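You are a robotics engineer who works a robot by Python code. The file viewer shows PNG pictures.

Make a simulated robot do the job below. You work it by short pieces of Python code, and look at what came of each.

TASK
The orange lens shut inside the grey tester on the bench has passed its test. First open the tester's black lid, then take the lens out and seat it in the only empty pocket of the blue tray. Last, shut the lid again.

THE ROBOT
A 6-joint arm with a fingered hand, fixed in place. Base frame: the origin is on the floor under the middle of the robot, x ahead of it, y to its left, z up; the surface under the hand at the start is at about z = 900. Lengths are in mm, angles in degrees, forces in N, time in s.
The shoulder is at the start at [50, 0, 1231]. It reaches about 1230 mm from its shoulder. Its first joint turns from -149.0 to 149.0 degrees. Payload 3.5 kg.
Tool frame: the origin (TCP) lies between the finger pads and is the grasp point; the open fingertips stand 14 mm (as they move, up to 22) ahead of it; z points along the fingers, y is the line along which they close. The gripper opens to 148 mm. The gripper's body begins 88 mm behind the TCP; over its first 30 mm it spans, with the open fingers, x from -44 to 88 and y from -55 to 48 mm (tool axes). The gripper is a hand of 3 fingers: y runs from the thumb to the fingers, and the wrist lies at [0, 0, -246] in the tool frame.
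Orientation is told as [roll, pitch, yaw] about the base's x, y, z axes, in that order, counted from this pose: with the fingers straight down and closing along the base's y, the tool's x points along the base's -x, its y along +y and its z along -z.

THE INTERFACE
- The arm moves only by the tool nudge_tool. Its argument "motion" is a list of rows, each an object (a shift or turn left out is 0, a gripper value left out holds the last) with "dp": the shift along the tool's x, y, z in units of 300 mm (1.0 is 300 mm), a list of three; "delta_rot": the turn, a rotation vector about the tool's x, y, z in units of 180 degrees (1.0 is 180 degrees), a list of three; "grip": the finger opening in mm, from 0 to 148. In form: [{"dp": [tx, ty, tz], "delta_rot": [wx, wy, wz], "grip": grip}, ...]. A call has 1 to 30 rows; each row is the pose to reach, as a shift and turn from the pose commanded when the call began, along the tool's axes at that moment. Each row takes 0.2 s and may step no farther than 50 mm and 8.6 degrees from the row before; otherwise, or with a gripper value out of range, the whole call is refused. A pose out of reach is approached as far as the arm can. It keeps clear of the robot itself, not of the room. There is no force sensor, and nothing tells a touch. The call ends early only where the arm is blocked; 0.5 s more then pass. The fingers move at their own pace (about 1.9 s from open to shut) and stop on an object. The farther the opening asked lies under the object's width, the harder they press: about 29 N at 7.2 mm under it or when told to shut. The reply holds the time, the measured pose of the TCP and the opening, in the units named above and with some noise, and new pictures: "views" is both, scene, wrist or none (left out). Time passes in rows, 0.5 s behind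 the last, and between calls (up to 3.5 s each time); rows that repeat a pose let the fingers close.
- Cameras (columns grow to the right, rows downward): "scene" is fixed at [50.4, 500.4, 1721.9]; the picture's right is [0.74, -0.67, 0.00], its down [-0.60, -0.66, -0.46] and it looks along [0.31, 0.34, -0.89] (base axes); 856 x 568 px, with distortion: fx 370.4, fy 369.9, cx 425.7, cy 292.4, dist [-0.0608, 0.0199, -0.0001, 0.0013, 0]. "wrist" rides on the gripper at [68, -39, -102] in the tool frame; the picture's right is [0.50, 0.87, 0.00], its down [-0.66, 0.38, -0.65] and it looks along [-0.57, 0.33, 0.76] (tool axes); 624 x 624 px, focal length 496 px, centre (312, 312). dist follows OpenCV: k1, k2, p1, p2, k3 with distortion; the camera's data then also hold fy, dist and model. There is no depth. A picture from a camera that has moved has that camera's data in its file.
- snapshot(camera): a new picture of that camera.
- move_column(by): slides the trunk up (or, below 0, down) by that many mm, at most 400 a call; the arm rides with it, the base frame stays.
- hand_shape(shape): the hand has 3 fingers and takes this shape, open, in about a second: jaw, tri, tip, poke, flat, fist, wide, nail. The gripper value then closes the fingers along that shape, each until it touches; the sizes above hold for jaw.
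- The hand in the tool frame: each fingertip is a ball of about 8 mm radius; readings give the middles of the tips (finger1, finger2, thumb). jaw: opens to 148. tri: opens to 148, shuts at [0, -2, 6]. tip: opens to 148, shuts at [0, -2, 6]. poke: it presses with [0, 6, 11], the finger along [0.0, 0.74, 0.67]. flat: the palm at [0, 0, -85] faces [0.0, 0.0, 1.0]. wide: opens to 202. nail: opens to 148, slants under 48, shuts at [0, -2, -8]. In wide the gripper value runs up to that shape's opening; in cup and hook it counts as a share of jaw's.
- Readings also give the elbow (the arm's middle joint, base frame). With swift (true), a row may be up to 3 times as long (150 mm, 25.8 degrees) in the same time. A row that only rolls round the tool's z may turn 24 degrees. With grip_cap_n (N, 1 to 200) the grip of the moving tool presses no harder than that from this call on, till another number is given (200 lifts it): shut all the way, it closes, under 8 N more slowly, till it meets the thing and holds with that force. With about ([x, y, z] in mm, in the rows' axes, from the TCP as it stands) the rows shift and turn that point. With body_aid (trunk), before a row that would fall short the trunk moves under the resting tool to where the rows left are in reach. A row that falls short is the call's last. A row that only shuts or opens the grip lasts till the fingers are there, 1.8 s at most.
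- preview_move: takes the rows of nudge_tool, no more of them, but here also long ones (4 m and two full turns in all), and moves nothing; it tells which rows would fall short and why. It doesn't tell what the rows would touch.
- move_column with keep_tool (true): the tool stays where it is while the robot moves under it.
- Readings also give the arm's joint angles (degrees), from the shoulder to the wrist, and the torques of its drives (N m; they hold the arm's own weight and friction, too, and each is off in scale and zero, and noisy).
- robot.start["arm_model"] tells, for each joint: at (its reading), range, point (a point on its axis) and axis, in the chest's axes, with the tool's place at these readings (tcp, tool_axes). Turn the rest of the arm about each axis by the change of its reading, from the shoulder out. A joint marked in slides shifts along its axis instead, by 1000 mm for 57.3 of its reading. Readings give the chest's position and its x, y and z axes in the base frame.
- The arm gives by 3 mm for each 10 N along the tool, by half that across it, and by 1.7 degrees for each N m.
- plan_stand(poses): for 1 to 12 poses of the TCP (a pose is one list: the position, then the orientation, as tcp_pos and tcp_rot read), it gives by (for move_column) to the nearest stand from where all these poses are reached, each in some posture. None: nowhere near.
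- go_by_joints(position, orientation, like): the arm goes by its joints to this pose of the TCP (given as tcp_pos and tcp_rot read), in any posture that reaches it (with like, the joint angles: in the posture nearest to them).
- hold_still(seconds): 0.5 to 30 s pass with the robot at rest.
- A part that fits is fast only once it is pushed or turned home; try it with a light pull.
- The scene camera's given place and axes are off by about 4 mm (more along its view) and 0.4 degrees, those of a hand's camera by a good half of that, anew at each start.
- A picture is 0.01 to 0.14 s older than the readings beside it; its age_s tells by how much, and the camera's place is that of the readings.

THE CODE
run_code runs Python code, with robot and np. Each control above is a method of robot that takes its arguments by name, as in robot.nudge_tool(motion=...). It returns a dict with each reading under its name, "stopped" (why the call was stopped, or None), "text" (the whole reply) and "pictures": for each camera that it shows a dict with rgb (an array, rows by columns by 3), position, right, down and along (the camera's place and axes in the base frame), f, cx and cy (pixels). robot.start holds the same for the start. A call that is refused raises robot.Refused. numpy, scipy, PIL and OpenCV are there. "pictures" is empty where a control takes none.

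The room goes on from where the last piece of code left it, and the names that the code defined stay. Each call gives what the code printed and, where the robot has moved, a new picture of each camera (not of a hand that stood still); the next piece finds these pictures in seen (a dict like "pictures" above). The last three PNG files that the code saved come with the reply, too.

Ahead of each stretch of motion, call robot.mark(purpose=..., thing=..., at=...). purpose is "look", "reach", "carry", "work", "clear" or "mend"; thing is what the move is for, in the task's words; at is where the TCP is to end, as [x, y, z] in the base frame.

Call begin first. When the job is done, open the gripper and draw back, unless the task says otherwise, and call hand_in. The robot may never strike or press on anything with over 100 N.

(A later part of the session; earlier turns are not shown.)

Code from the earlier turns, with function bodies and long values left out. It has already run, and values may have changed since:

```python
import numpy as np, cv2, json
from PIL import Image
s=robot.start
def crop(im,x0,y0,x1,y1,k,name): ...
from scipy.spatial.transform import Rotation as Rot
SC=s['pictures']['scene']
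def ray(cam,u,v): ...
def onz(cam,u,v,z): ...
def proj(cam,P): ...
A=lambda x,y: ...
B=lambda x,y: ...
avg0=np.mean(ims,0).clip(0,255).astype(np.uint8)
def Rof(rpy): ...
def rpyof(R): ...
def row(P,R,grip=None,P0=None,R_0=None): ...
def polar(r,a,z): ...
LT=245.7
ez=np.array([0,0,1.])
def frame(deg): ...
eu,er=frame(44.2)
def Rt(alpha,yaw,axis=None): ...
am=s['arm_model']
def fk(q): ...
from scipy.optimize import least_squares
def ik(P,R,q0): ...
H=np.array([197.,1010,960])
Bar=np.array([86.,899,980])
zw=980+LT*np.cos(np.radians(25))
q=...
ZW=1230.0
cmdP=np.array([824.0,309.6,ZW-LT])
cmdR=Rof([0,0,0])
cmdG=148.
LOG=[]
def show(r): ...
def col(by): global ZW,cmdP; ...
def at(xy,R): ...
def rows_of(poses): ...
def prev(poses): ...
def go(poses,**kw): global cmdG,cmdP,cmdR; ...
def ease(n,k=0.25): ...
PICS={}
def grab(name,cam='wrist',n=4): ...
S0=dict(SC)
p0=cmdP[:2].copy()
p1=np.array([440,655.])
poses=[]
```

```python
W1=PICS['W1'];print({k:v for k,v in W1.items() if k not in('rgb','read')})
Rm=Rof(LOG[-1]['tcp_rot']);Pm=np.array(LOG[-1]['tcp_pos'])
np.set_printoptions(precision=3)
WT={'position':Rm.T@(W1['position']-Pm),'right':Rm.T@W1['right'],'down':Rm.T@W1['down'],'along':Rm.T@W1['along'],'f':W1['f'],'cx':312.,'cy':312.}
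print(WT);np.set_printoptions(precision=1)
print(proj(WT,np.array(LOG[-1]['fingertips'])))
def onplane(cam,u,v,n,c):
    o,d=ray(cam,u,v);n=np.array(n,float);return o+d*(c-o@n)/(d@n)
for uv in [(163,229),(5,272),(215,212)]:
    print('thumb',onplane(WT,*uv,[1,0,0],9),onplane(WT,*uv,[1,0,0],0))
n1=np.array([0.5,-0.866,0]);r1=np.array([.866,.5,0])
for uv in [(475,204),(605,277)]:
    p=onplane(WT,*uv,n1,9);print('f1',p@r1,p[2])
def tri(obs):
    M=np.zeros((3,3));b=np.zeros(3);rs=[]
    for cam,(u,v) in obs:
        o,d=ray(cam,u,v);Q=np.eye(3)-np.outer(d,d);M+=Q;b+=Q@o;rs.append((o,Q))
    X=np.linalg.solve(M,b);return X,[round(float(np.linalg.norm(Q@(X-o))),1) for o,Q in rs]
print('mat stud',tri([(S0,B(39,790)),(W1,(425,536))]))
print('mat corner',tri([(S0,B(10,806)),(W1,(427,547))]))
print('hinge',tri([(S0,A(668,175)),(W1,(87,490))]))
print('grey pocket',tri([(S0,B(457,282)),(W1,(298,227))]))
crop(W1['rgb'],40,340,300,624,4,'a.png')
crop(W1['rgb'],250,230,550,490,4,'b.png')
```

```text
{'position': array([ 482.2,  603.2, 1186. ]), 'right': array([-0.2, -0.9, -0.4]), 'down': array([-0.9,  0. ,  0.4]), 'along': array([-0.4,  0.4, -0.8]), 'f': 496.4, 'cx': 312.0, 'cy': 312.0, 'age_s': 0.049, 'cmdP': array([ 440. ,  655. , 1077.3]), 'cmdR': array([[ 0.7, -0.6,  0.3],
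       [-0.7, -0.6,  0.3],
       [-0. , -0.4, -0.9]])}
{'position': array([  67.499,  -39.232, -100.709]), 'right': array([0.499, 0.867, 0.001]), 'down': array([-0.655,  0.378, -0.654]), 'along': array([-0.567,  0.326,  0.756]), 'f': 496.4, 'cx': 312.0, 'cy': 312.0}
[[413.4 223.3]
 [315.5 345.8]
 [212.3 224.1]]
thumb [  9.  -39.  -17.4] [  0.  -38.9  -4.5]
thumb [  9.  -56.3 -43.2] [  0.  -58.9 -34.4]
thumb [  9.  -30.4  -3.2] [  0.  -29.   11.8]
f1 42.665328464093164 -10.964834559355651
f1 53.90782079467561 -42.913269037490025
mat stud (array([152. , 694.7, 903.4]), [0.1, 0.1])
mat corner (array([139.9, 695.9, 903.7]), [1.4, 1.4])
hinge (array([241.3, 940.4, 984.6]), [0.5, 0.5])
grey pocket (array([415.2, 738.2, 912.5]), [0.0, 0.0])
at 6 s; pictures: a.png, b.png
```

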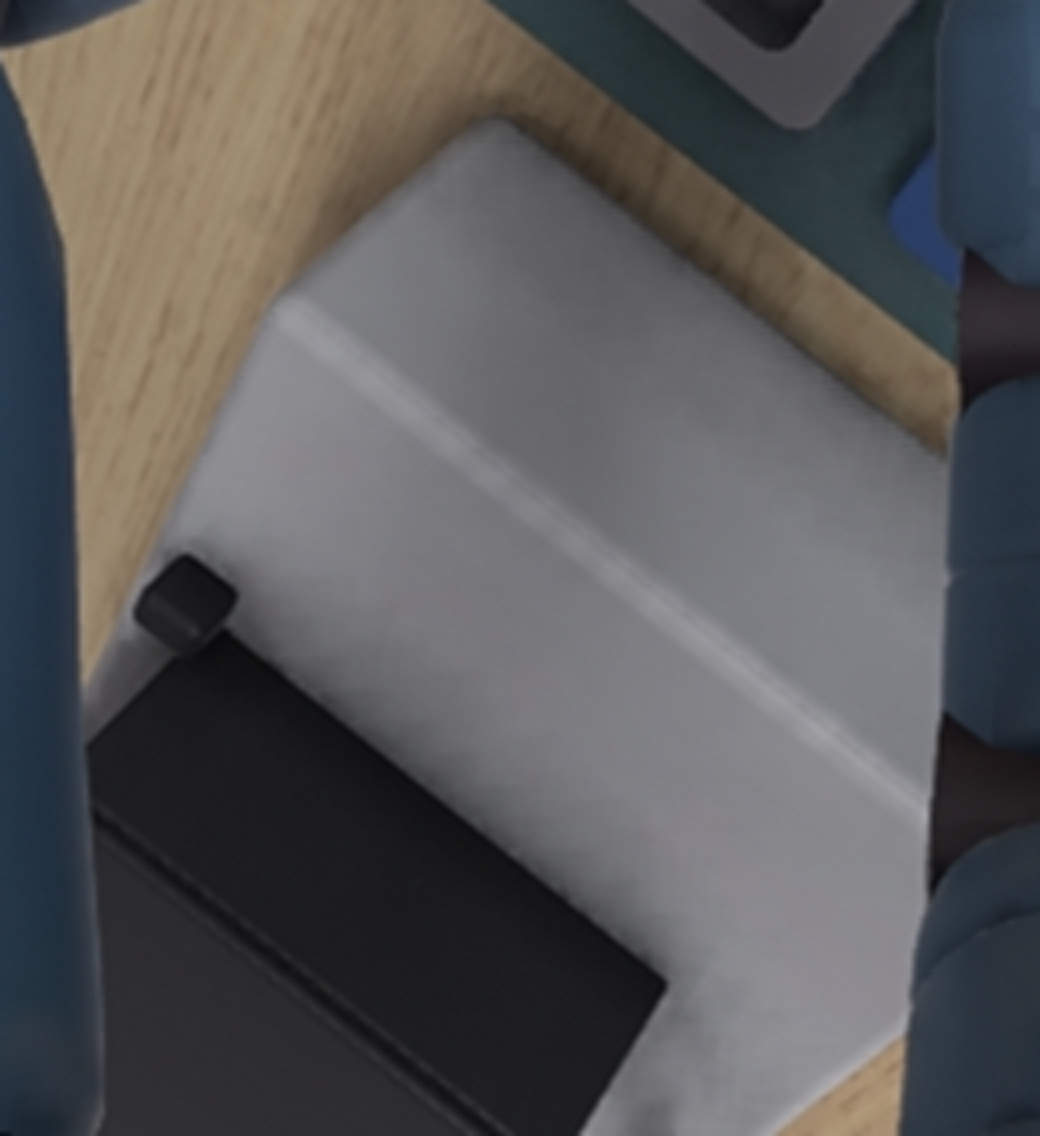

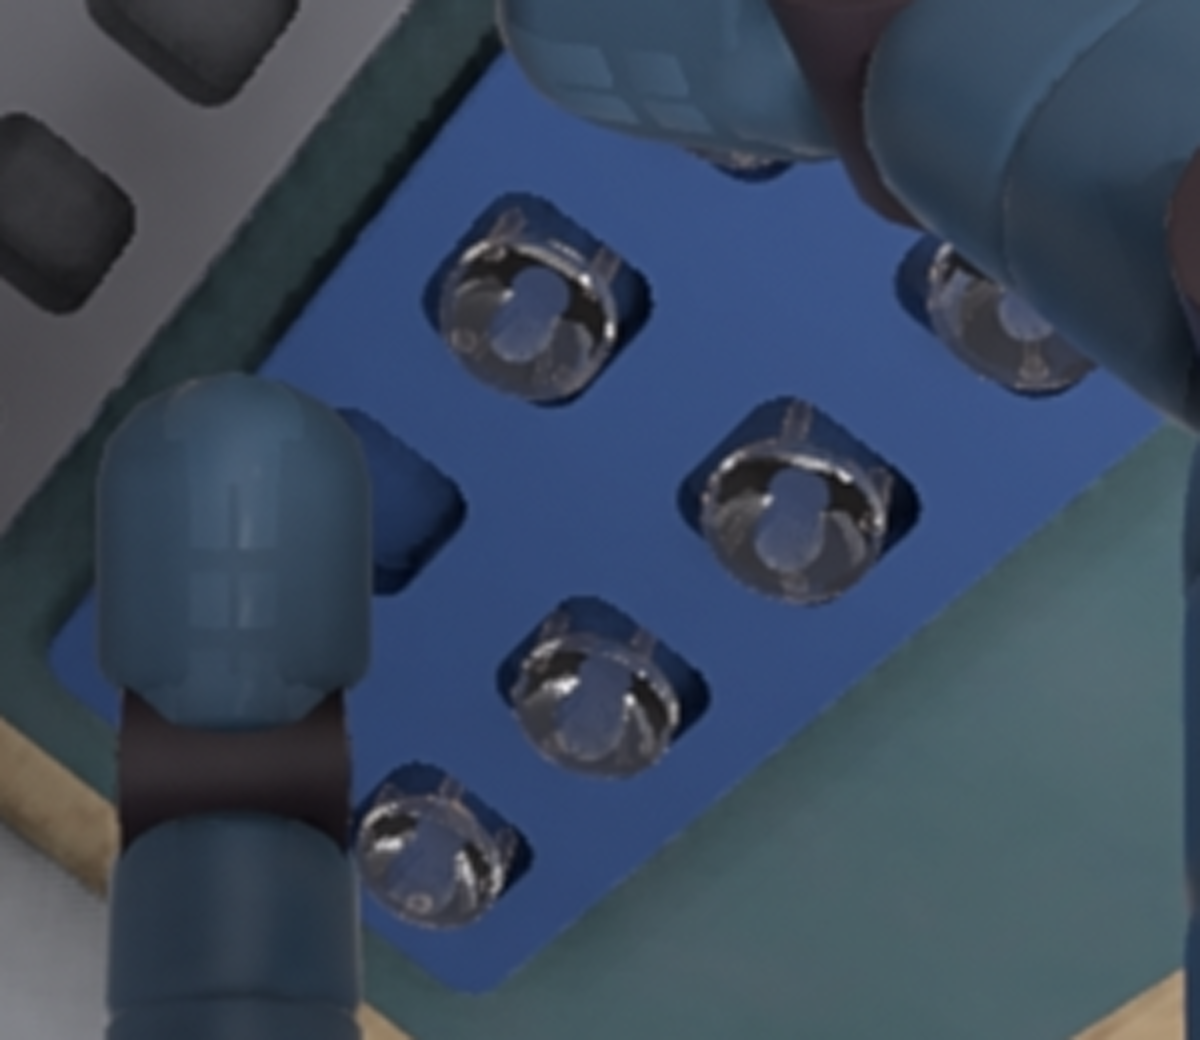

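```python
Wc=lambda x,y:(40+(x+.5)/4-.5,340+(y+.5)/4-.5)
print('lid FRb',tri([(S0,A(590,517)),(W1,Wc(666,985))]))
print('tester top BR',tri([(S0,A(927,174)),(W1,Wc(285,308))]))
WT0={'position':np.array([67.9,-39.2,-101.6]),'right':np.array([.5,.866,0]),'down':np.array([-.6547,.378,-.6547]),'along':np.array([-.567,.3273,.756]),'f':496.4,'cx':312.,'cy':312.}
def camat(P,R):
    c=dict(WT0);c['position']=P+R@WT0['position']
    for k in('right','down','along'):c[k]=R@WT0[k]
    return c
zt,zl,zb=970,1010,1002
lidtop=[onz(S0,*A(*p),zl) for p in[(258,106),(620,125),(568,462),(178,436)]]
hl=[onz(S0,*A(*p),zb) for p in[(243,455),(230,548),(492,560),(507,470)]]
print(np.array(lidtop),np.array(hl))
def drawlines(im,cam,pts,c=(255,255,0),closed=True,k=1,off=(0,0)):
    uv=(proj(cam,np.array(pts))-off+.5)*k-.5
    cv2.polylines(im,[np.round(uv*16).astype(np.int32)],closed,c,1,cv2.LINE_AA,4)
barc=(hl[1]+hl[2])/2;print(barc)
tiles=[]
for dr,du in [(150,40),(110,40),(110,0),(70,20),(0,0),(40,0)]:
    R=Rt(25,134.2);P=at((barc+dr*er+du*eu)[:2],R);cam=camat(P,R)
    im=W1['rgb'].copy()
    drawlines(im,cam,lidtop);drawlines(im,cam,np.array(lidtop)-[0,0,40],(0,255,0));drawlines(im,cam,hl,(255,0,0),False)
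    cv2.putText(im,f'{dr},{du}',(10,30),0,1,(255,255,255),2);tiles.append(im)
Image.fromarray(np.vstack([np.hstack(tiles[:3]),np.hstack(tiles[3:])])).save('a.png')
```

```text
lid FRb (array([147.5, 859.3, 980.6]), [0.2, 0.2])
tester top BR (array([309.4, 887.9, 975.5]), [0.3, 0.3])
[[ 150.7 1038.4 1010. ]
 [ 235.   951.5 1010. ]
 [ 149.8  864.5 1010. ]
 [  65.1  952.8 1010. ]] [[  76.9  938.6 1002. ]
 [  56.5  914.7 1002. ]
 [ 114.1  857.6 1002. ]
 [ 135.2  879.1 1002. ]]
[  85.3  886.2 1002. ]
at 6 s; pictures: a.png
```

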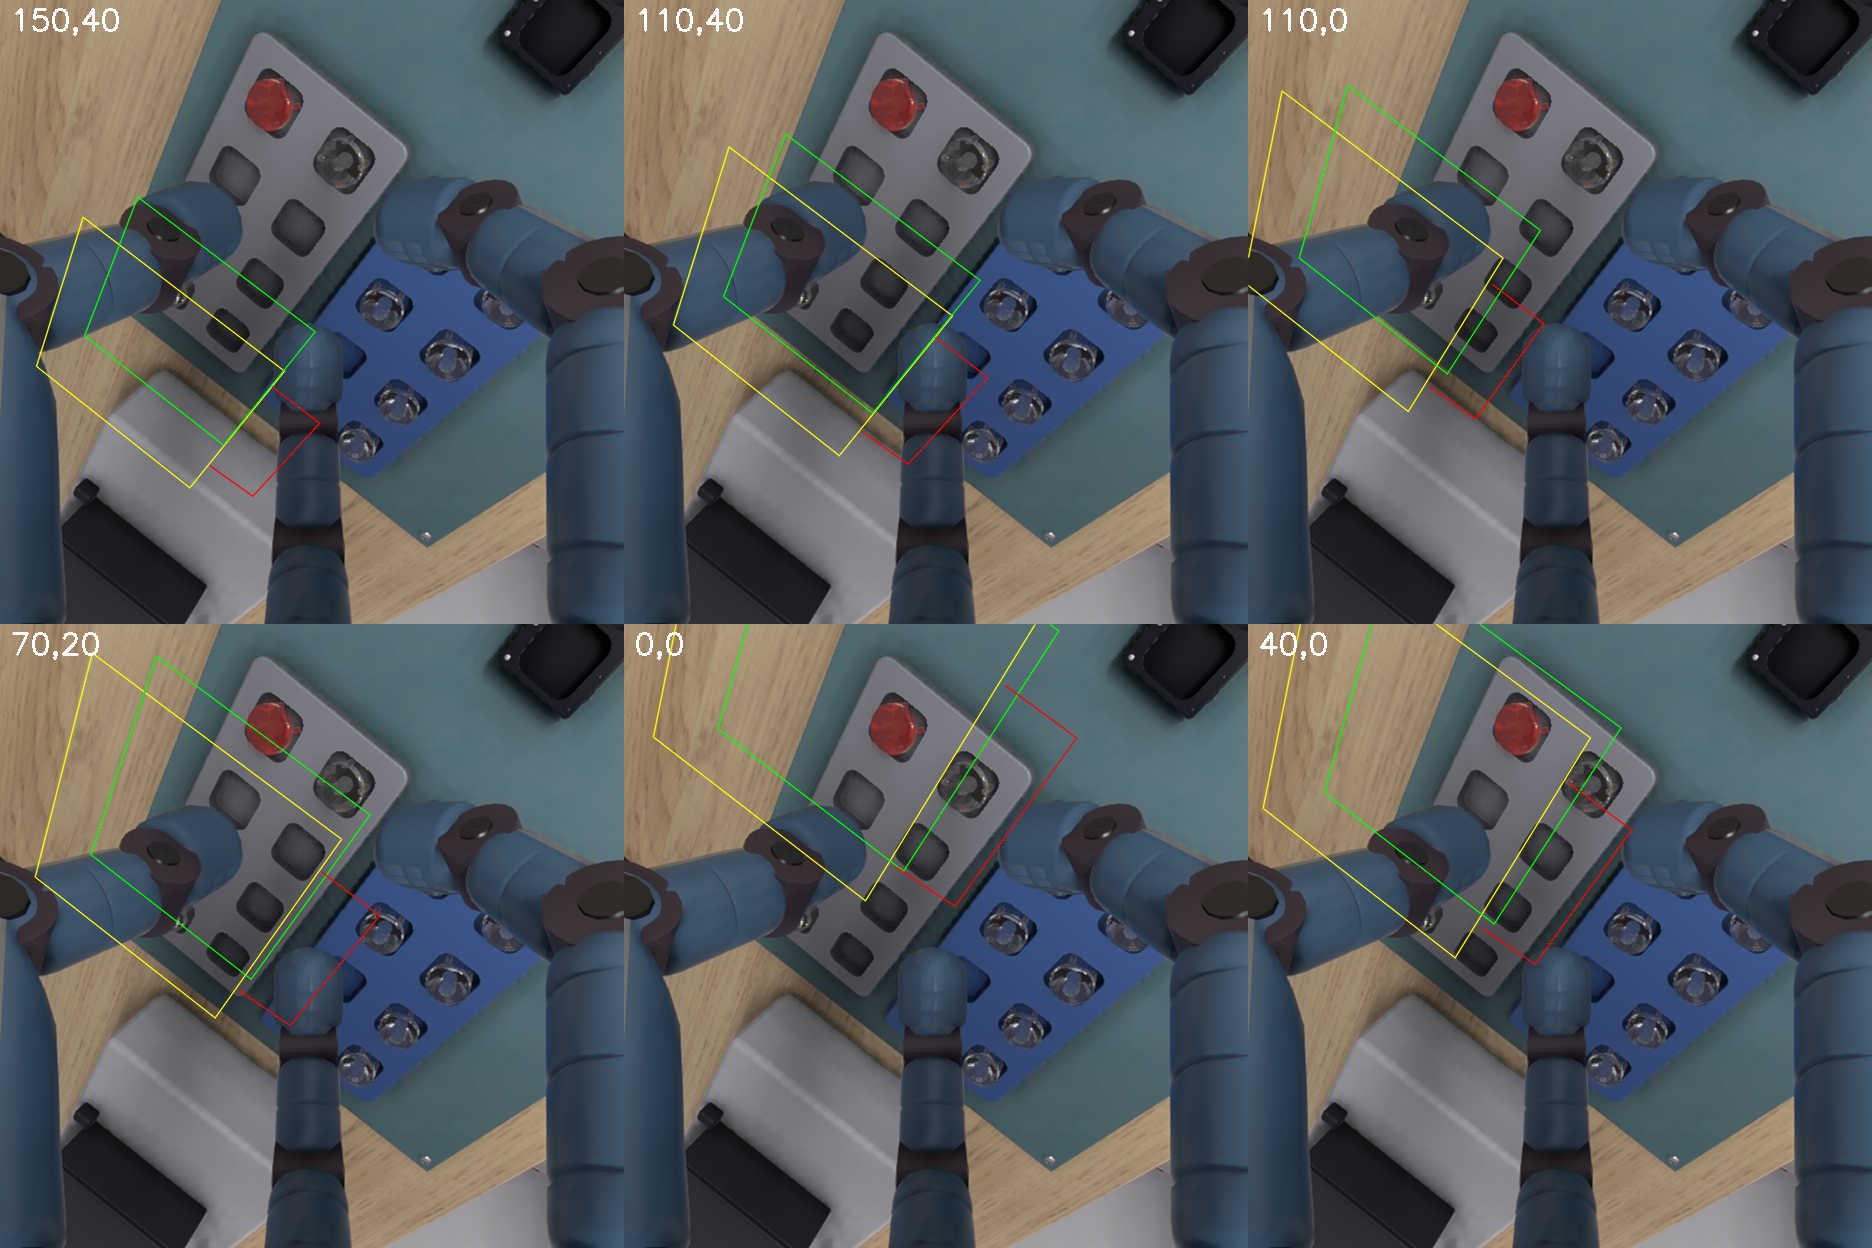

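```python
R=Rt(25,134.2);p0=cmdP[:2].copy();p1=(barc+115*er+3*eu)[:2]
poses=[(at(p0+(p1-p0)*t,R),R,40) for t in ease(10,0.25)]
prev(poses);r=go(poses)
W2=grab('W2');grab('S2','scene')
crop(W2['rgb'],0,30,380,450,3,'a.png')
```

```text
10 rows, max step 41.5 0 every row is in reach
t 8.6 stop None tcp [167.2, 805.4, 1078.9] [-24.9, 0.2, 134.3] g 39.4 chest 1301.4
  cmd [ 167.6  805.8 1077.3] [-25.    0.  134.2] q [-86.7, 0.0, 7.5, 9.5, -17.5, -72.1, -134.8] tq [0.31, 0.02, -0.25, 0.02, -0.32, 0.3, -0.04] tips [[24.7, 14.3, 6.6], [-23.8, 14.5, 6.1], [0.0, -28.8, 6.0]]
at 9 s; pictures: scene, wrist, a.png
```

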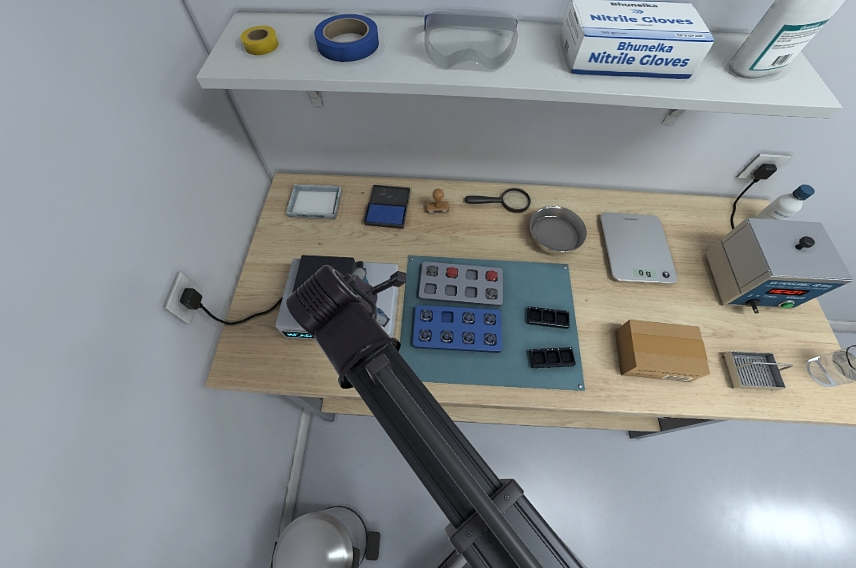

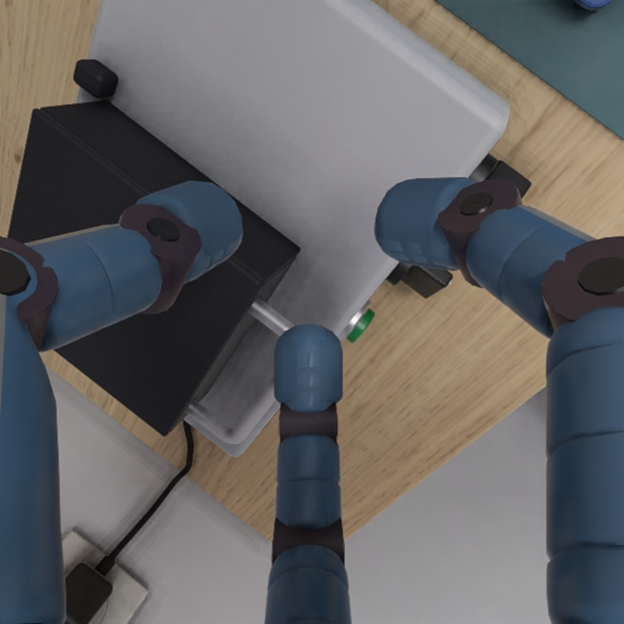

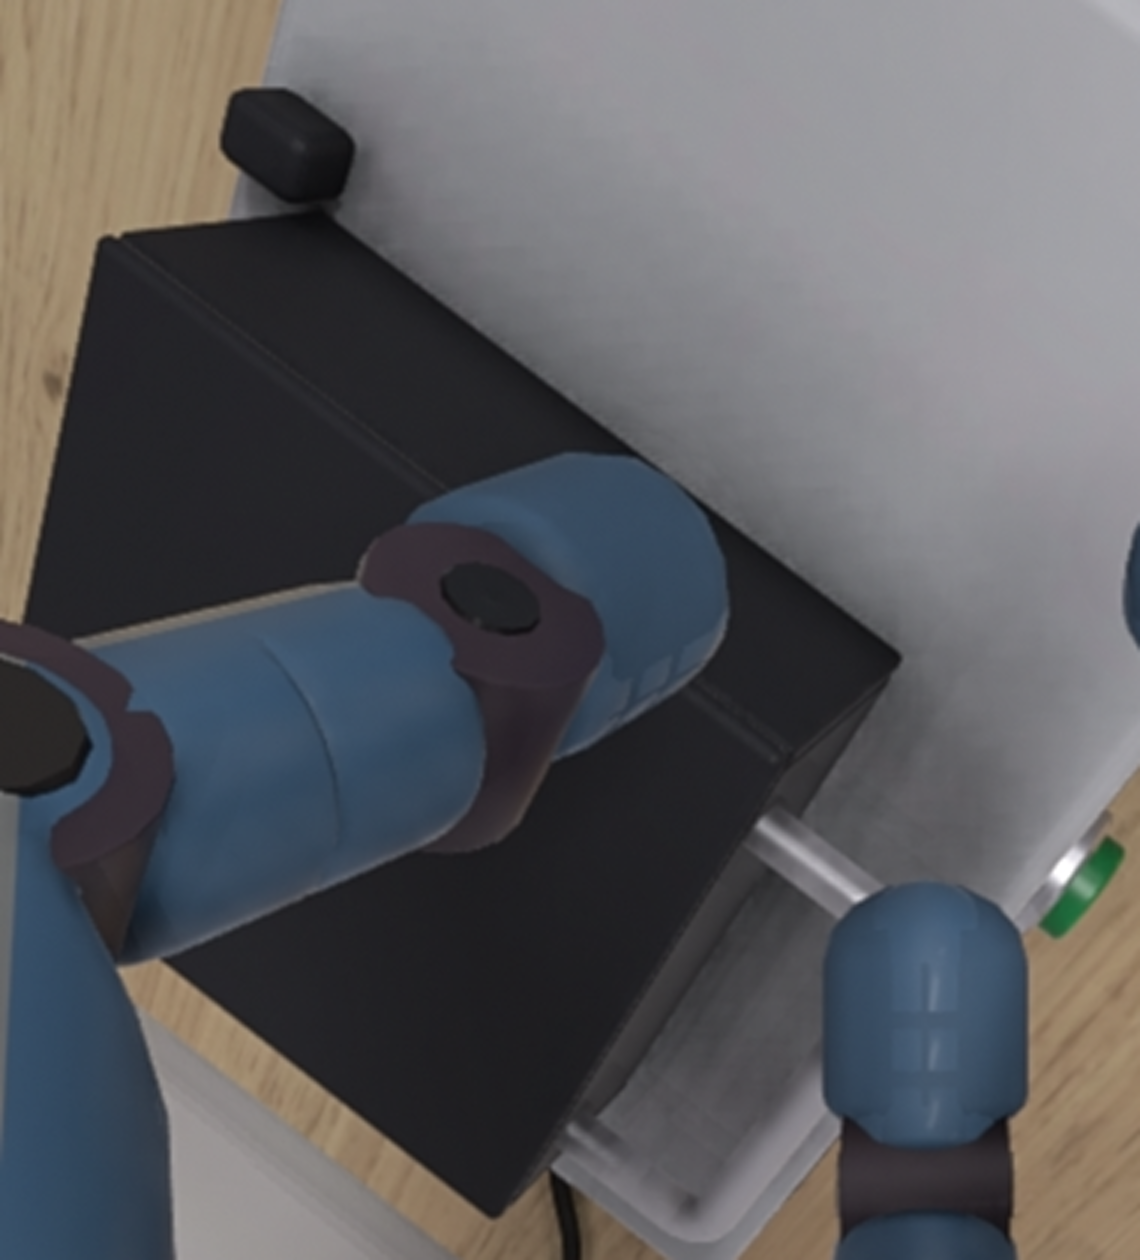

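```python
gam=lambda im,g=0.5:((im/255.)**g*255).astype(np.uint8)
C2=lambda x,y:((x+.5)/3-.5,30+(y+.5)/3-.5)
def uv_(P):return np.array([P@eu,P@er,P[2]])
for n,o in [('FRb',[(S0,A(590,517)),(W1,Wc(666,985)),(W2,C2(901,658))]),
 ('FRb w',[(W1,Wc(666,985)),(W2,C2(901,658))]),
 ('BRb w',[(W1,Wc(215,625)),(W2,C2(325,208))]),
 ('BRt',[(S0,A(620,125)),(W2,C2(108,236))]),
 ('FRt',[(S0,A(568,462)),(W2,C2(785,760))]),
 ('FLt',[(S0,A(178,436)),(W2,C2(495,1218))]),
 ('legR',[(S0,A(507,470)),(W2,C2(765,828))]),
 ('legL',[(S0,A(243,455)),(W2,C2(568,1132))]),
 ('cornerL',[(S0,A(230,548)),(W2,C2(700,1228))]),
 ('hinge',[(S0,A(665,175)),(W1,Wc(186,603)),(W2,C2(287,145))]),
 ('hinge w',[(W1,Wc(186,603)),(W2,C2(287,145))])]:
    X,e=tri(o);print(n,X,uv_(X),e)
crop(gam(W2['rgb']),50,40,150,130,10,'a.png')
crop(gam(W1['rgb']),50,460,130,540,10,'b.png')
crop(gam(W2['rgb'],.7),150,270,330,470,5,'c.png')
```

```text
FRb [147.8 858.4 980.6] [ 704.3 -512.3  980.6] [1.1, 0.5, 1.5]
FRb w [148.6 857.2 981.2] [ 704.1 -511.   981.2] [0.9, 0.9]
BRb w [232.9 938.9 982.1] [ 821.5 -510.7  982.1] [0.4, 0.4]
BRt [ 233.2  947.  1017.1] [ 827.4 -516.4 1017.1] [0.0, 0.0]
FRt [ 147.8  857.2 1022.8] [ 703.6 -511.5 1022.8] [0.7, 0.7]
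FLt [  64.3  942.6 1023.7] [ 703.3 -631.  1023.7] [1.3, 1.3]
legR [ 133.5  871.5 1012.6] [ 703.2 -531.7 1012.6] [1.9, 1.9]
legL [  75.8  930.2 1012.6] [ 702.8 -614.  1012.6] [1.8, 1.8]
cornerL [  56.1  907.2 1012.8] [ 672.7 -611.3 1012.8] [1.2, 1.2]
hinge [241.5 940.4 984.7] [ 828.7 -505.9  984.7] [1.2, 0.4, 1.4]
hinge w [242.3 938.4 985.8] [ 828.  -503.8  985.8] [0.3, 0.3]
at 9 s; pictures: a.png, b.png, c.png
```

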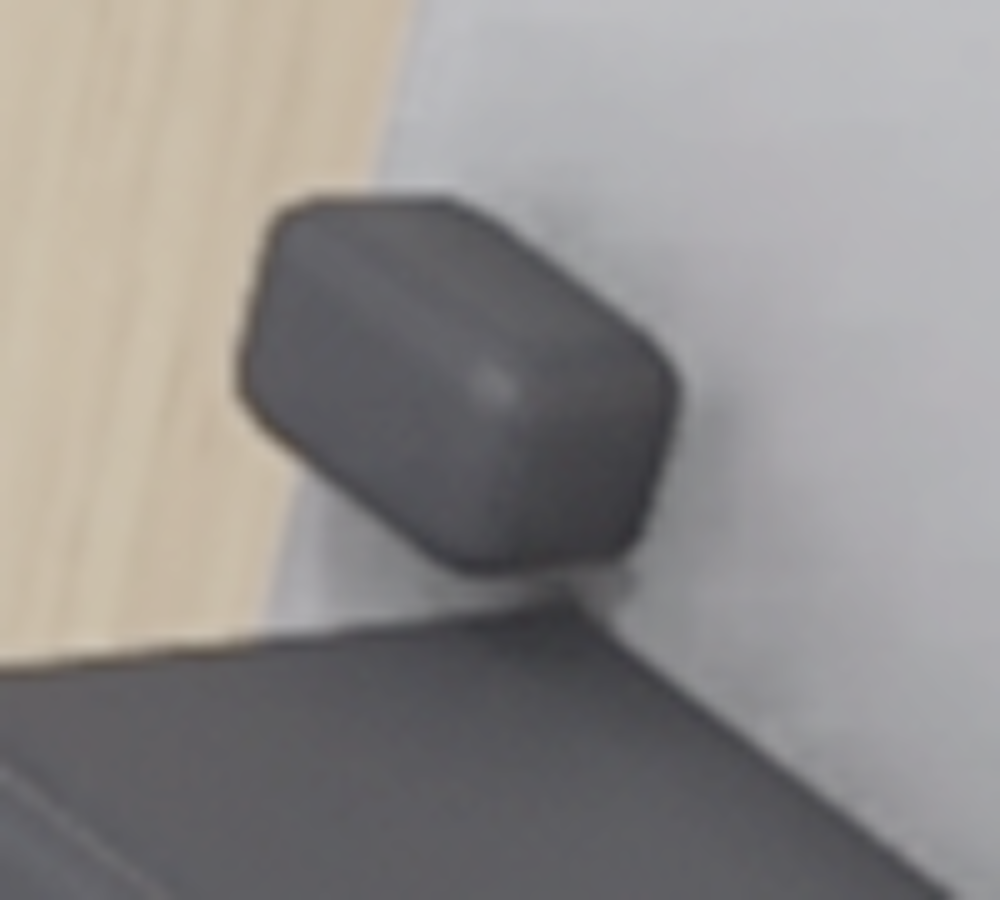

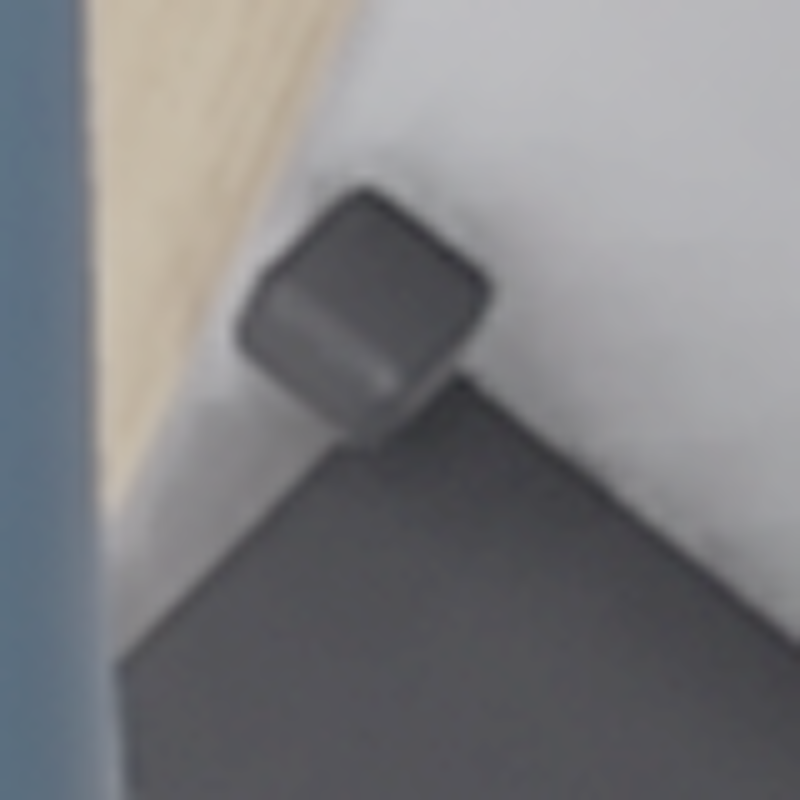

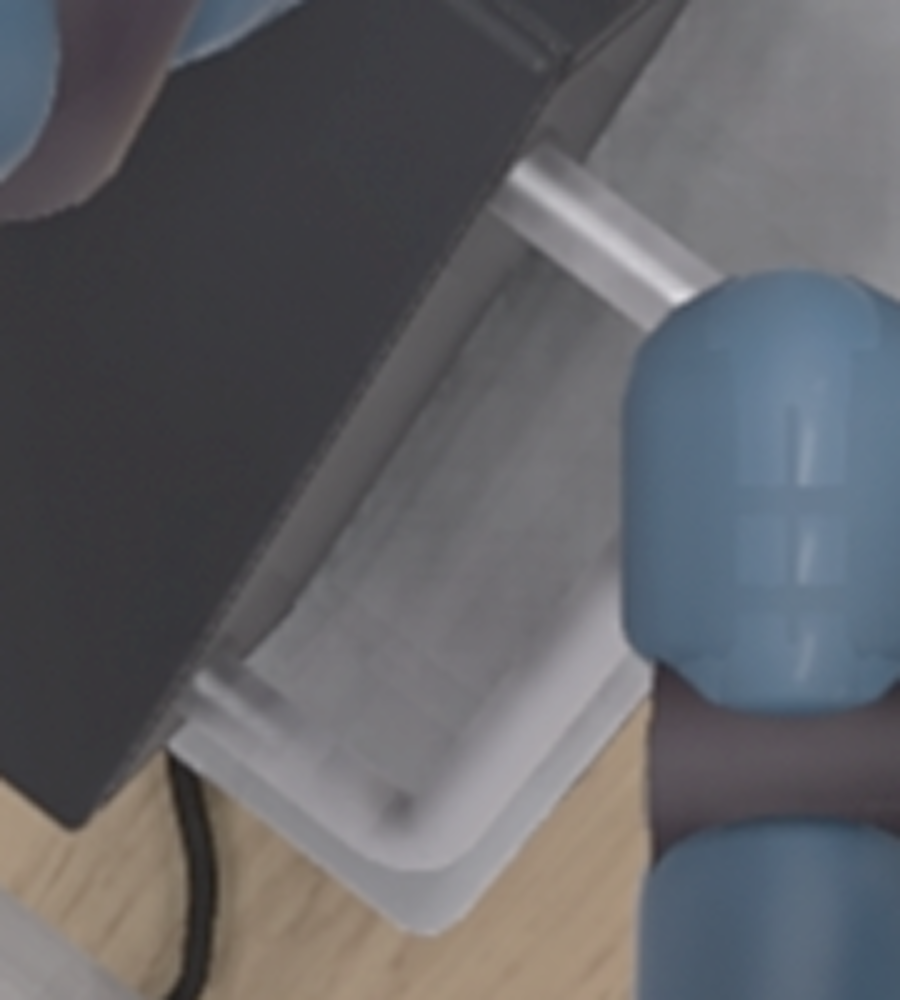

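```python
def P3(u,r,z):return u*eu+r*er+z*ez
Bar=P3(672.5,-572,1013)
R=Rt(25,134.2)
mid=np.array([0,-23/4,6.])
p0=cmdP[:2].copy();p1=(Bar-R@mid)[:2]
poses=[(at(p0+(p1-p0)*t,R),R,40-10*t) for t in ease(6,0.3)]
prev(poses);r=go(poses)
W3=grab('W3');grab('S3','scene')
im=cv2.resize(gam(W3['rgb'],.7),None,fx=2,fy=2,interpolation=cv2.INTER_CUBIC)
drawlines(im,W3,[P3(703.5,-613,1013),P3(672.5,-613,1013),P3(672.5,-531,1013),P3(703.5,-531,1013)],(255,0,0),False,2)
drawlines(im,W3,[P3(703.5,-631,1022),P3(823,-631,1022),P3(823,-511,1022),P3(703.5,-511,1022)],(255,255,0),True,2)
Image.fromarray(im).save('a.png')
```

```text
6 rows, max step 26.8 0 every row is in reach
t 10.1 stop None tcp [78.0, 873.9, 1078.0] [-24.8, 0.2, 134.3] g 30.2 chest 1301.3
  cmd [  77.8  873.5 1077.3] [-25.    0.  134.2] q [-93.3, 0.0, 9.4, 11.4, -19.4, -74.2, -128.2] tq [-0.25, 0.01, -0.05, 0.01, -0.41, 0.23, 0.03] tips [[20.1, 10.8, 5.9], [-19.3, 11.4, 5.7], [-0.3, -23.5, 6.6]]
at 10 s; pictures: scene, wrist, a.png
```

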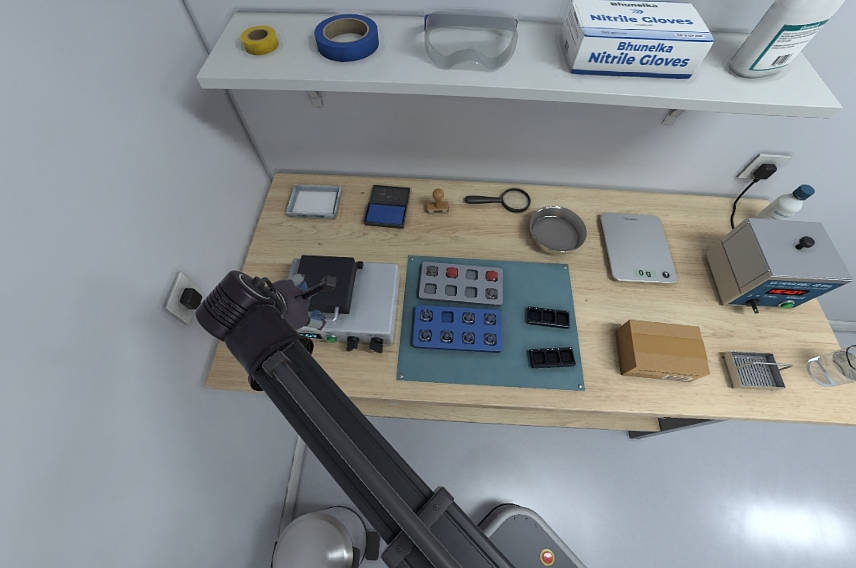

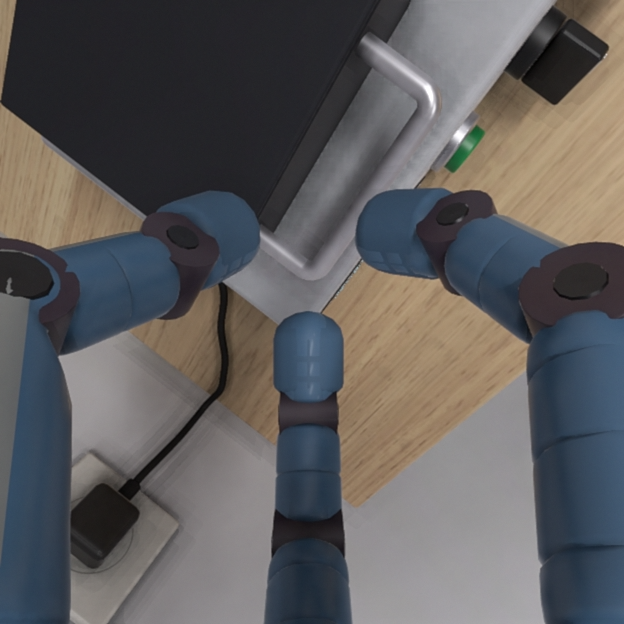

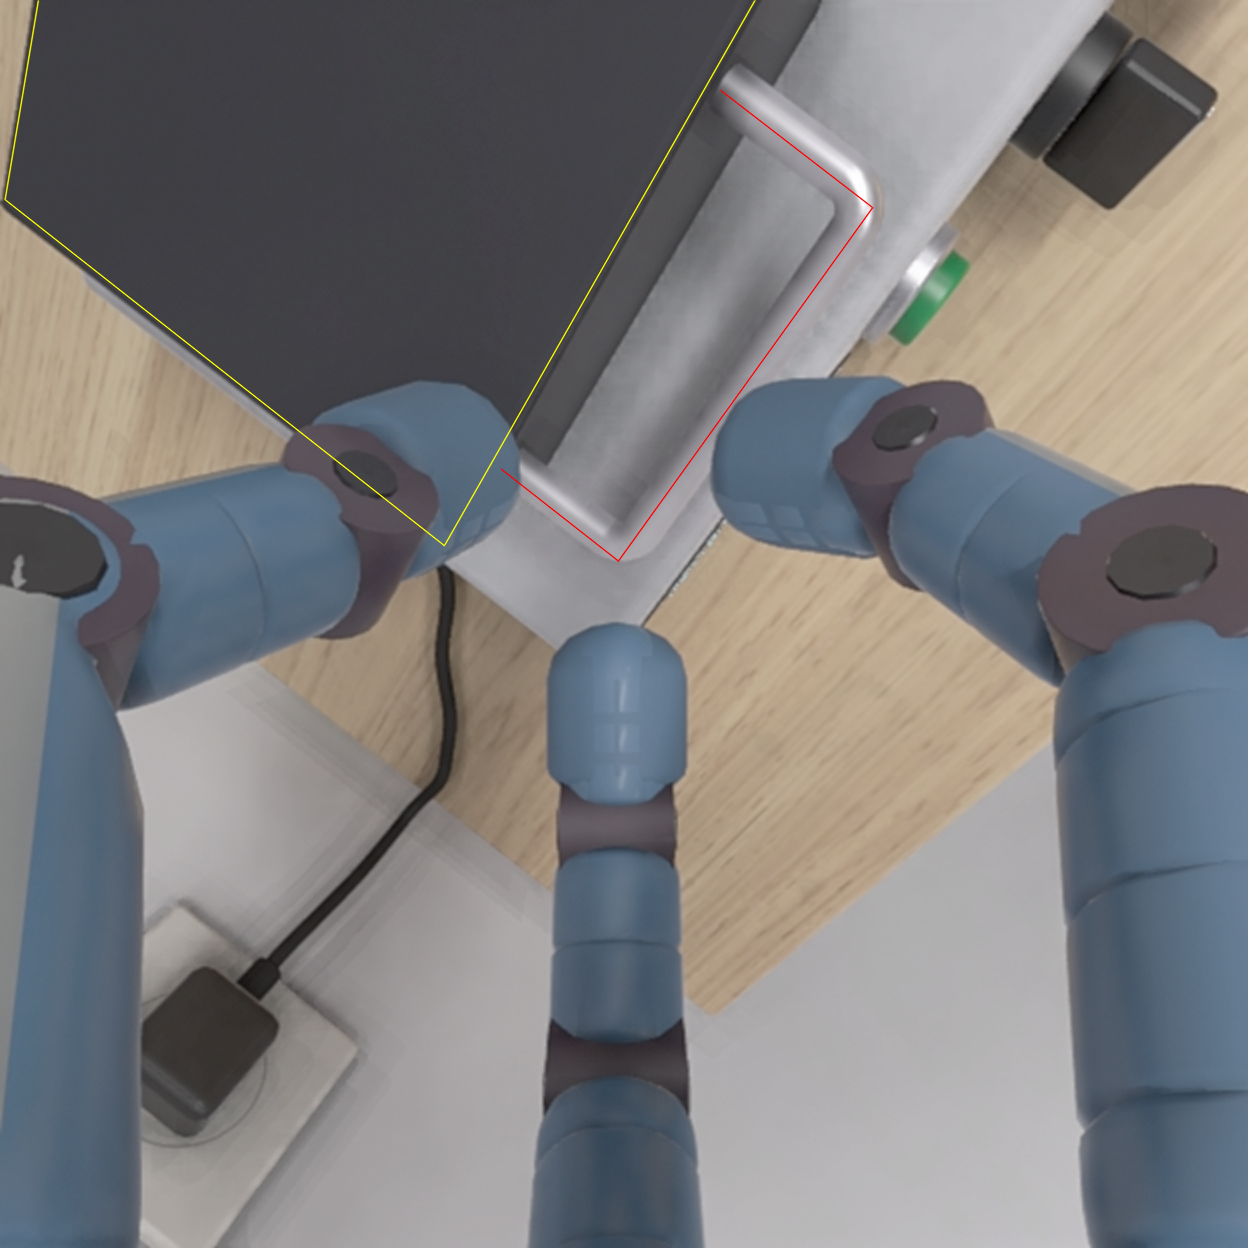

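```python
crop(gam(W3['rgb'],.7),330,0,470,140,7,'a.png')
crop(gam(W3['rgb'],.7),240,190,400,340,7,'b.png')
crop(gam(W2['rgb'],.7),225,225,345,345,8,'c.png')
```

```text
at 10 s; pictures: a.png, b.png, c.png
```

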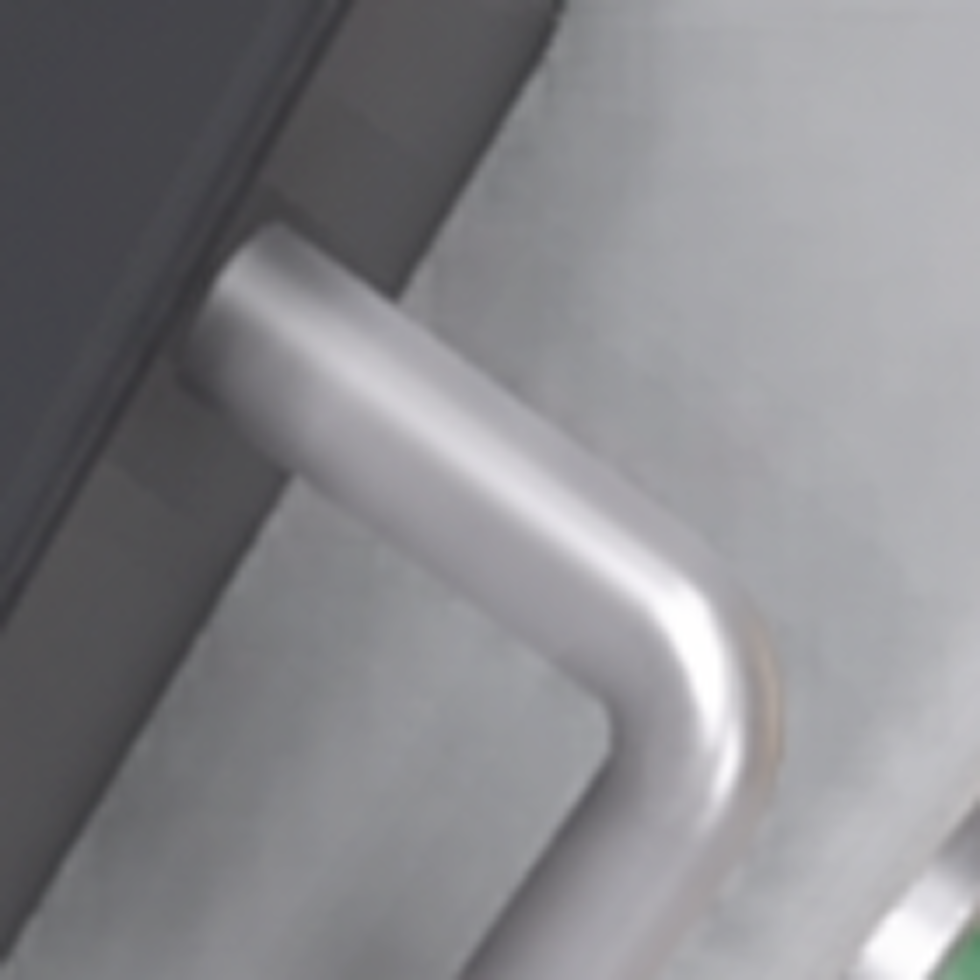

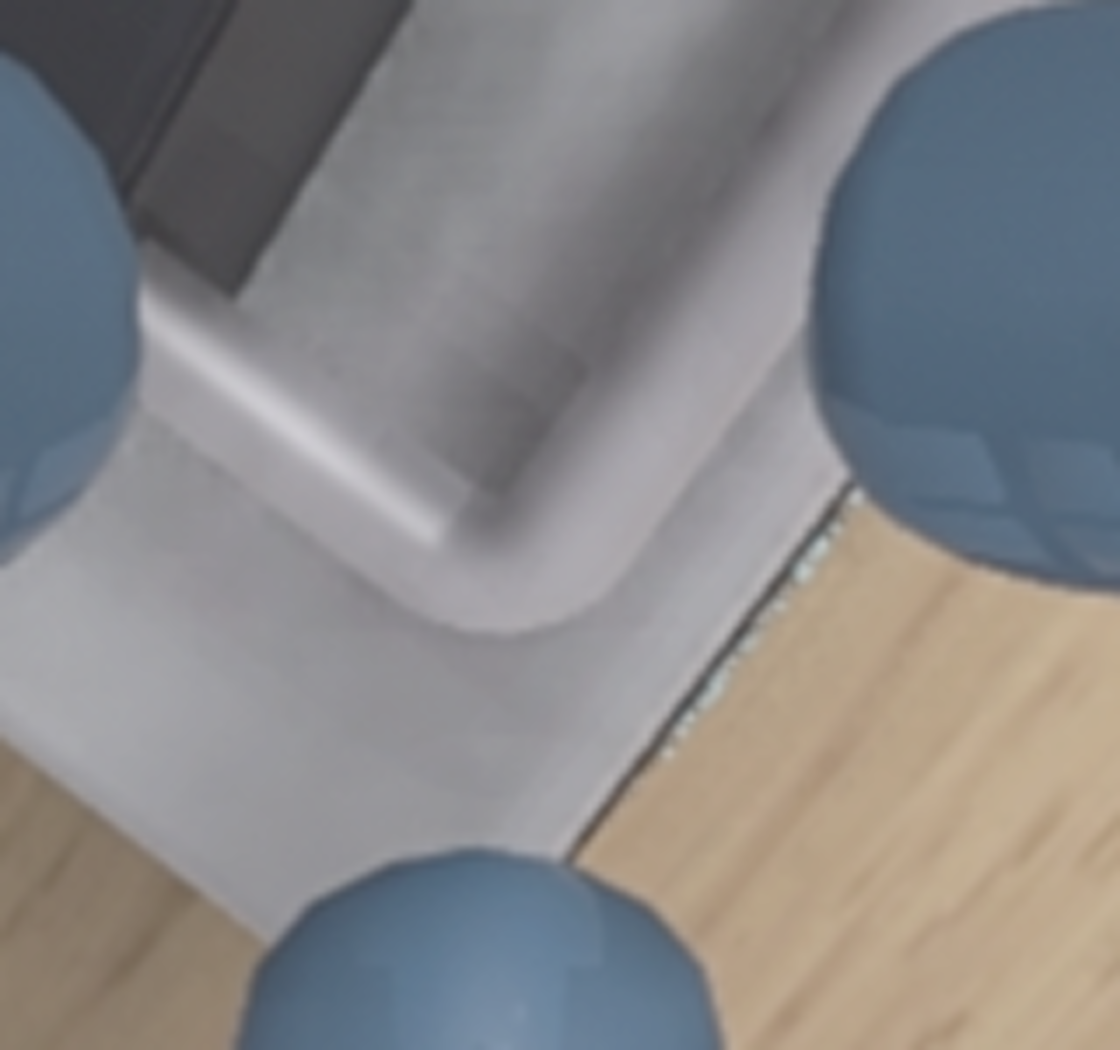

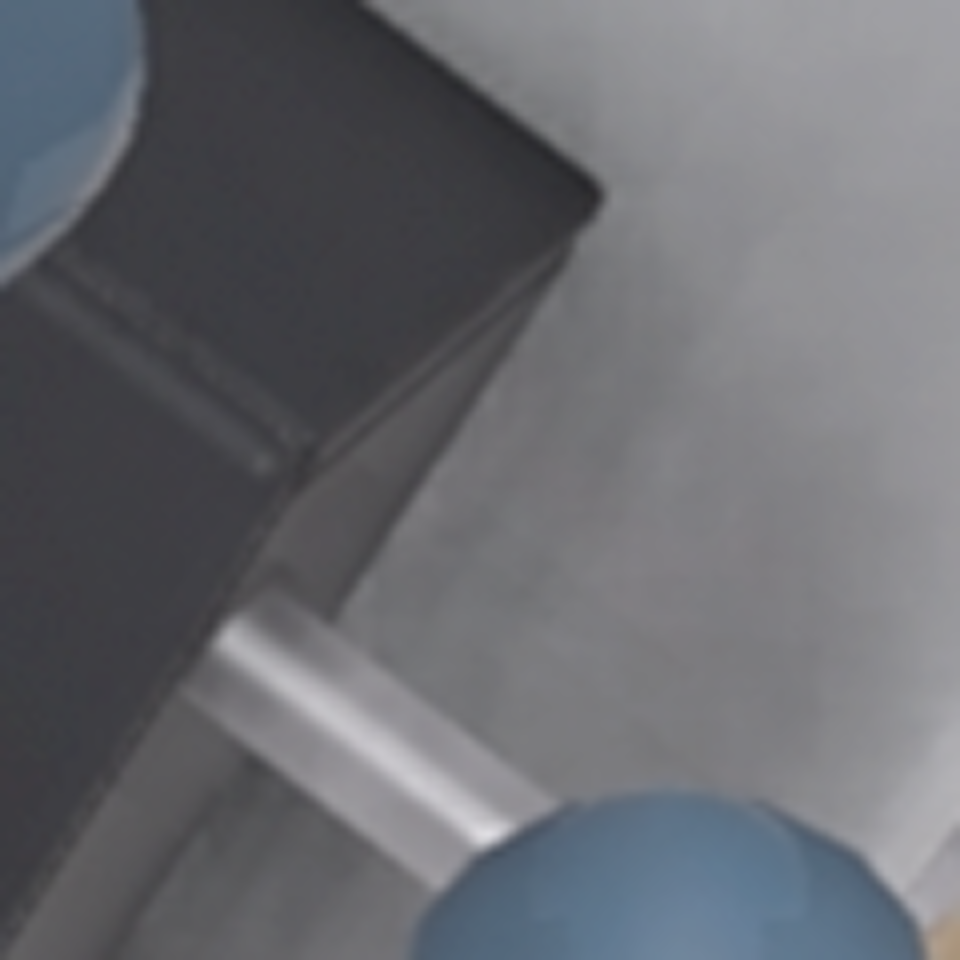

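```python
def Z(ox,oy,k):return lambda x,y:(ox+(x+.5)/k-.5,oy+(y+.5)/k-.5)
a3=Z(330,0,7);b3=Z(240,190,7);c2=Z(225,225,8);d2=Z(150,270,5);f3=Z(0,0,2);h2=Z(50,40,10);h1=Z(50,460,10);t1=Z(250,230,4)
def corr(cam,e):
    c=dict(cam);M=np.stack([cam['right'],cam['down'],cam['along']],1)
    U,_,Vt=np.linalg.svd(M);M=U@Vt
    c['position']=cam['position']+M@e[:3];M2=M@Rot.from_rotvec(np.radians(e[3:6])).as_matrix()
    c['right'],c['down'],c['along']=M2.T;return c
PICS['W0']=s['pictures']['wrist']
# free points
PT={'stud':[('S0',B(39,790)),('W1',(425,536))],
 'gp':[('S0',B(457,282)),('W1',(298,227))],
 'gp2':[('S0',B(336,273)),('W1',(260,283))],
 'gp1':[('S0',B(213,262)),('W1',(228,330))],
 'gp3':[('S0',B(462,177)),('W1',(235,175))],
 'knot':[('W1',(25,164)) ],
 'tabFL':[('S0',(205.5,386.5)),('W3',f3(714,1015))],
 'hinge':[('S0',A(665,175)),('W1',h1(365,315)),('W2',h2(460,385))]}
del PT['knot']
# lid model: ang,uf,ub,rl,rr,z0,z1,ubar,zbar,rcl,rcr,rad
LN=[('W3',a3,'legR',1,[(290,222),(400,300),(700,540),(290,470),(590,690)]),
 ('W3',a3,'bar',1,[(610,770),(465,975),(735,870)]),('W3',a3,'fb',0,[(545,50),(400,295),(285,490),(5,960)]),
 ('W3',b3,'legL',1,[(145,405),(400,600),(235,300),(480,490)]),('W3',b3,'bar',1,[(585,375),(500,480),(800,330),(620,570)]),('W3',b3,'fb',0,[(410,5),(235,295)]),
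 ('W3',f3,'lt',0,[(5,205),(200,362)]),('W3',f3,'bt',0,[(33,2),(3,195)]),
 ('W2',c2,'legR',1,[(280,588),(555,800),(185,688),(435,888)]),('W2',c2,'rb',0,[(360,2),(600,190)]),('W2',c2,'fb',0,[(570,255),(335,620),(110,955)]),
 ('W2',d2,'bar',1,[(490,835),(640,660)]),('W2',d2,'legL',1,[(360,855),(245,662)]),
 ('W2',C2,'lt',0,[(160,960),(490,1217)]),('W2',C2,'bt',0,[(98,245),(25,620)]),('W2',C2,'rb',0,[(335,217),(630,452)]),('W2',C2,'brv',0,[(130,233),(300,211)]),
 ('W1',Wc,'rb',0,[(240,642),(660,978)]),('W1',Wc,'frv',0,[(662,992),(585,1130)]),('W1',Wc,'brv',0,[(175,660),(90,745)]),
 ('S0',A,'bt',0,[(270,106),(610,124)]),('S0',A,'lt',0,[(255,115),(180,425)]),('S0',A,'fb',0,[(270,500),(580,517)]),('S0',A,'rb',0,[(592,505),(637,225)]),
 ('S0',A,'bar',0,[(280,553),(440,560)]),('S0',A,'legR',0,[(506,480),(500,530)]),('S0',A,'legL',0,[(240,470),(232,525)])]
def lidlines(m):
    ang,uf,ub,rl,rr,z0,z1,ubar,zbar,rcl,rcr,rad=m
    e1,e2=frame(ang);O=P3(750,-572,0);Q=lambda u,r,z:O+(u-750)*e1+(r+572)*e2+z*ez
    return {'legR':(Q(uf,rcr,zbar),e1),'legL':(Q(uf,rcl,zbar),e1),'bar':(Q(ubar,-572,zbar),e2),'fb':(Q(uf,rr,z0),e2),'lt':(Q(uf,rl,z1),e1),'bt':(Q(ub,rl,z1),e2),'rb':(Q(uf,rr,z0),e1),'brv':(Q(ub,rr,z0),ez),'frv':(Q(uf,rr,z0),ez)}
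names=['W1','W2','W3']
def cams(x):
    C={'S0':corr(PICS['S0'],x[:6])}
    for i,n in enumerate(names):C[n]=corr(PICS[n],x[6:12]+x[12+6*i:18+6*i])
    return C
nc=12+6*len(names)
def res(x):
    C=cams(x);m=x[nc:nc+12];L=lidlines(m);out=[x[:3]/3,x[3:6]/.3,x[6:9]/1.5,x[9:12]/.2,x[12:nc]/np.tile([.3,.3,.3,.06,.06,.06],len(names))]
    for j,(k,obs) in enumerate(PT.items()):
        X=x[nc+12+3*j:nc+15+3*j]
        for n,uv in obs:out.append((proj(C[n],X)[0]-uv)/(0.5 if n[0]=='S' else 1.2))
    for n,f,ln,sil,pts in LN:
        p,d=L[ln]
        for q in pts:
            o,v=ray(C[n],*f(*q));w=np.cross(d,v);w/=np.linalg.norm(w);dist=(o-p)@w
            out.append([((abs(dist)-m[11]) if sil else dist)/(0.9 if n[0]=='S' else .5 if n!='W1' else .8)])
    return np.concatenate(out)
x0=np.r_[np.zeros(nc),44.2,703.5,823,-631,-511,981,1022,672.5,1013,-612,-532,4.5,np.concatenate([tri([(PICS[n],uv) for n,uv in o])[0] for o in PT.values()])]
sol=least_squares(res,x0,loss='soft_l1');x=sol.x
np.set_printoptions(precision=2)
sd=np.sqrt(np.diag(np.linalg.inv(sol.jac.T@sol.jac)))
print('scene',x[:6],'wrist',x[6:12]);print(x[nc:nc+12],sd[nc:nc+12])
for j,k in enumerate(PT):X=x[nc+12+3*j:nc+15+3*j];print(k,X,uv_(X))
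print(np.round(sol.fun[nc:],1))
ES,EW=x[:6].copy(),x[6:12].copy()
```

```text
scene [ 0.41  0.81  0.46  0.03  0.1  -0.23] wrist [-0.21  0.09 -0.09 -0.02  0.07 -0.04]
[  44.8   702.62  821.39 -630.01 -511.12  981.35 1024.75  672.07 1013.11
 -610.95 -530.48    4.04] [0.2  1.68 1.88 1.76 1.61 2.04 1.87 1.61 1.82 1.71 1.59 0.12]
stud [153.62 692.88 904.99] [ 593.19 -389.63  904.99]
gp [415.62 736.32 915.42] [ 811.3  -238.12  915.42]
gp2 [381.33 772.41 916.66] [ 811.88 -287.9   916.66]
gp1 [347.   809.3  916.87] [ 812.99 -338.28  916.87]
gp3 [452.51 770.09 915.73] [ 861.29 -236.61  915.73]
tabFL [-191.02  966.05  903.51] [ 536.56 -825.74  903.51]
hinge [241.86 937.93 986.45] [ 827.28 -503.79  986.45]
[-0.3 -0.4  0.4 -0.  -0.1 -0.1  0.1  0.  -0.2 -0.5  0.3  0.  -0.  -0.1
  0.1  0.  -0.1 -0.2  0.1  0.  -0.2 -0.2  0.3 -0.1  0.8 -0.2 -0.3 -0.1
  0.1  0.4 -0.1  0.2 -0.7  0.3 -0.2 -0.6 -0.3 -0.6  0.2  0.  -0.1 -0.3
 -0.1 -0.3  0.2  0.1  0.4  1.7 -0.  -0.5 -0.2 -0.1 -0.7  1.2 -0.2 -0.3
 -0.2 -0.1 -0.6 -0.2 -0.2  0.1  0.1 -0.4  0.2  1.7  3.   0.3  0.1  0.8
 -0.3  0.4 -0.2 -0.8  1.1  0.2 -0.7 -0.1 -0.1 -1.   0.3  0.1 -0.1  0.4
 -0.3  0.  -0.8  0.3  0.4  0.1  0.6  0.   0.7  0.1 -0.9  1.5  0. ]
at 10 s; pictures: none, as the robot has not moved
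```

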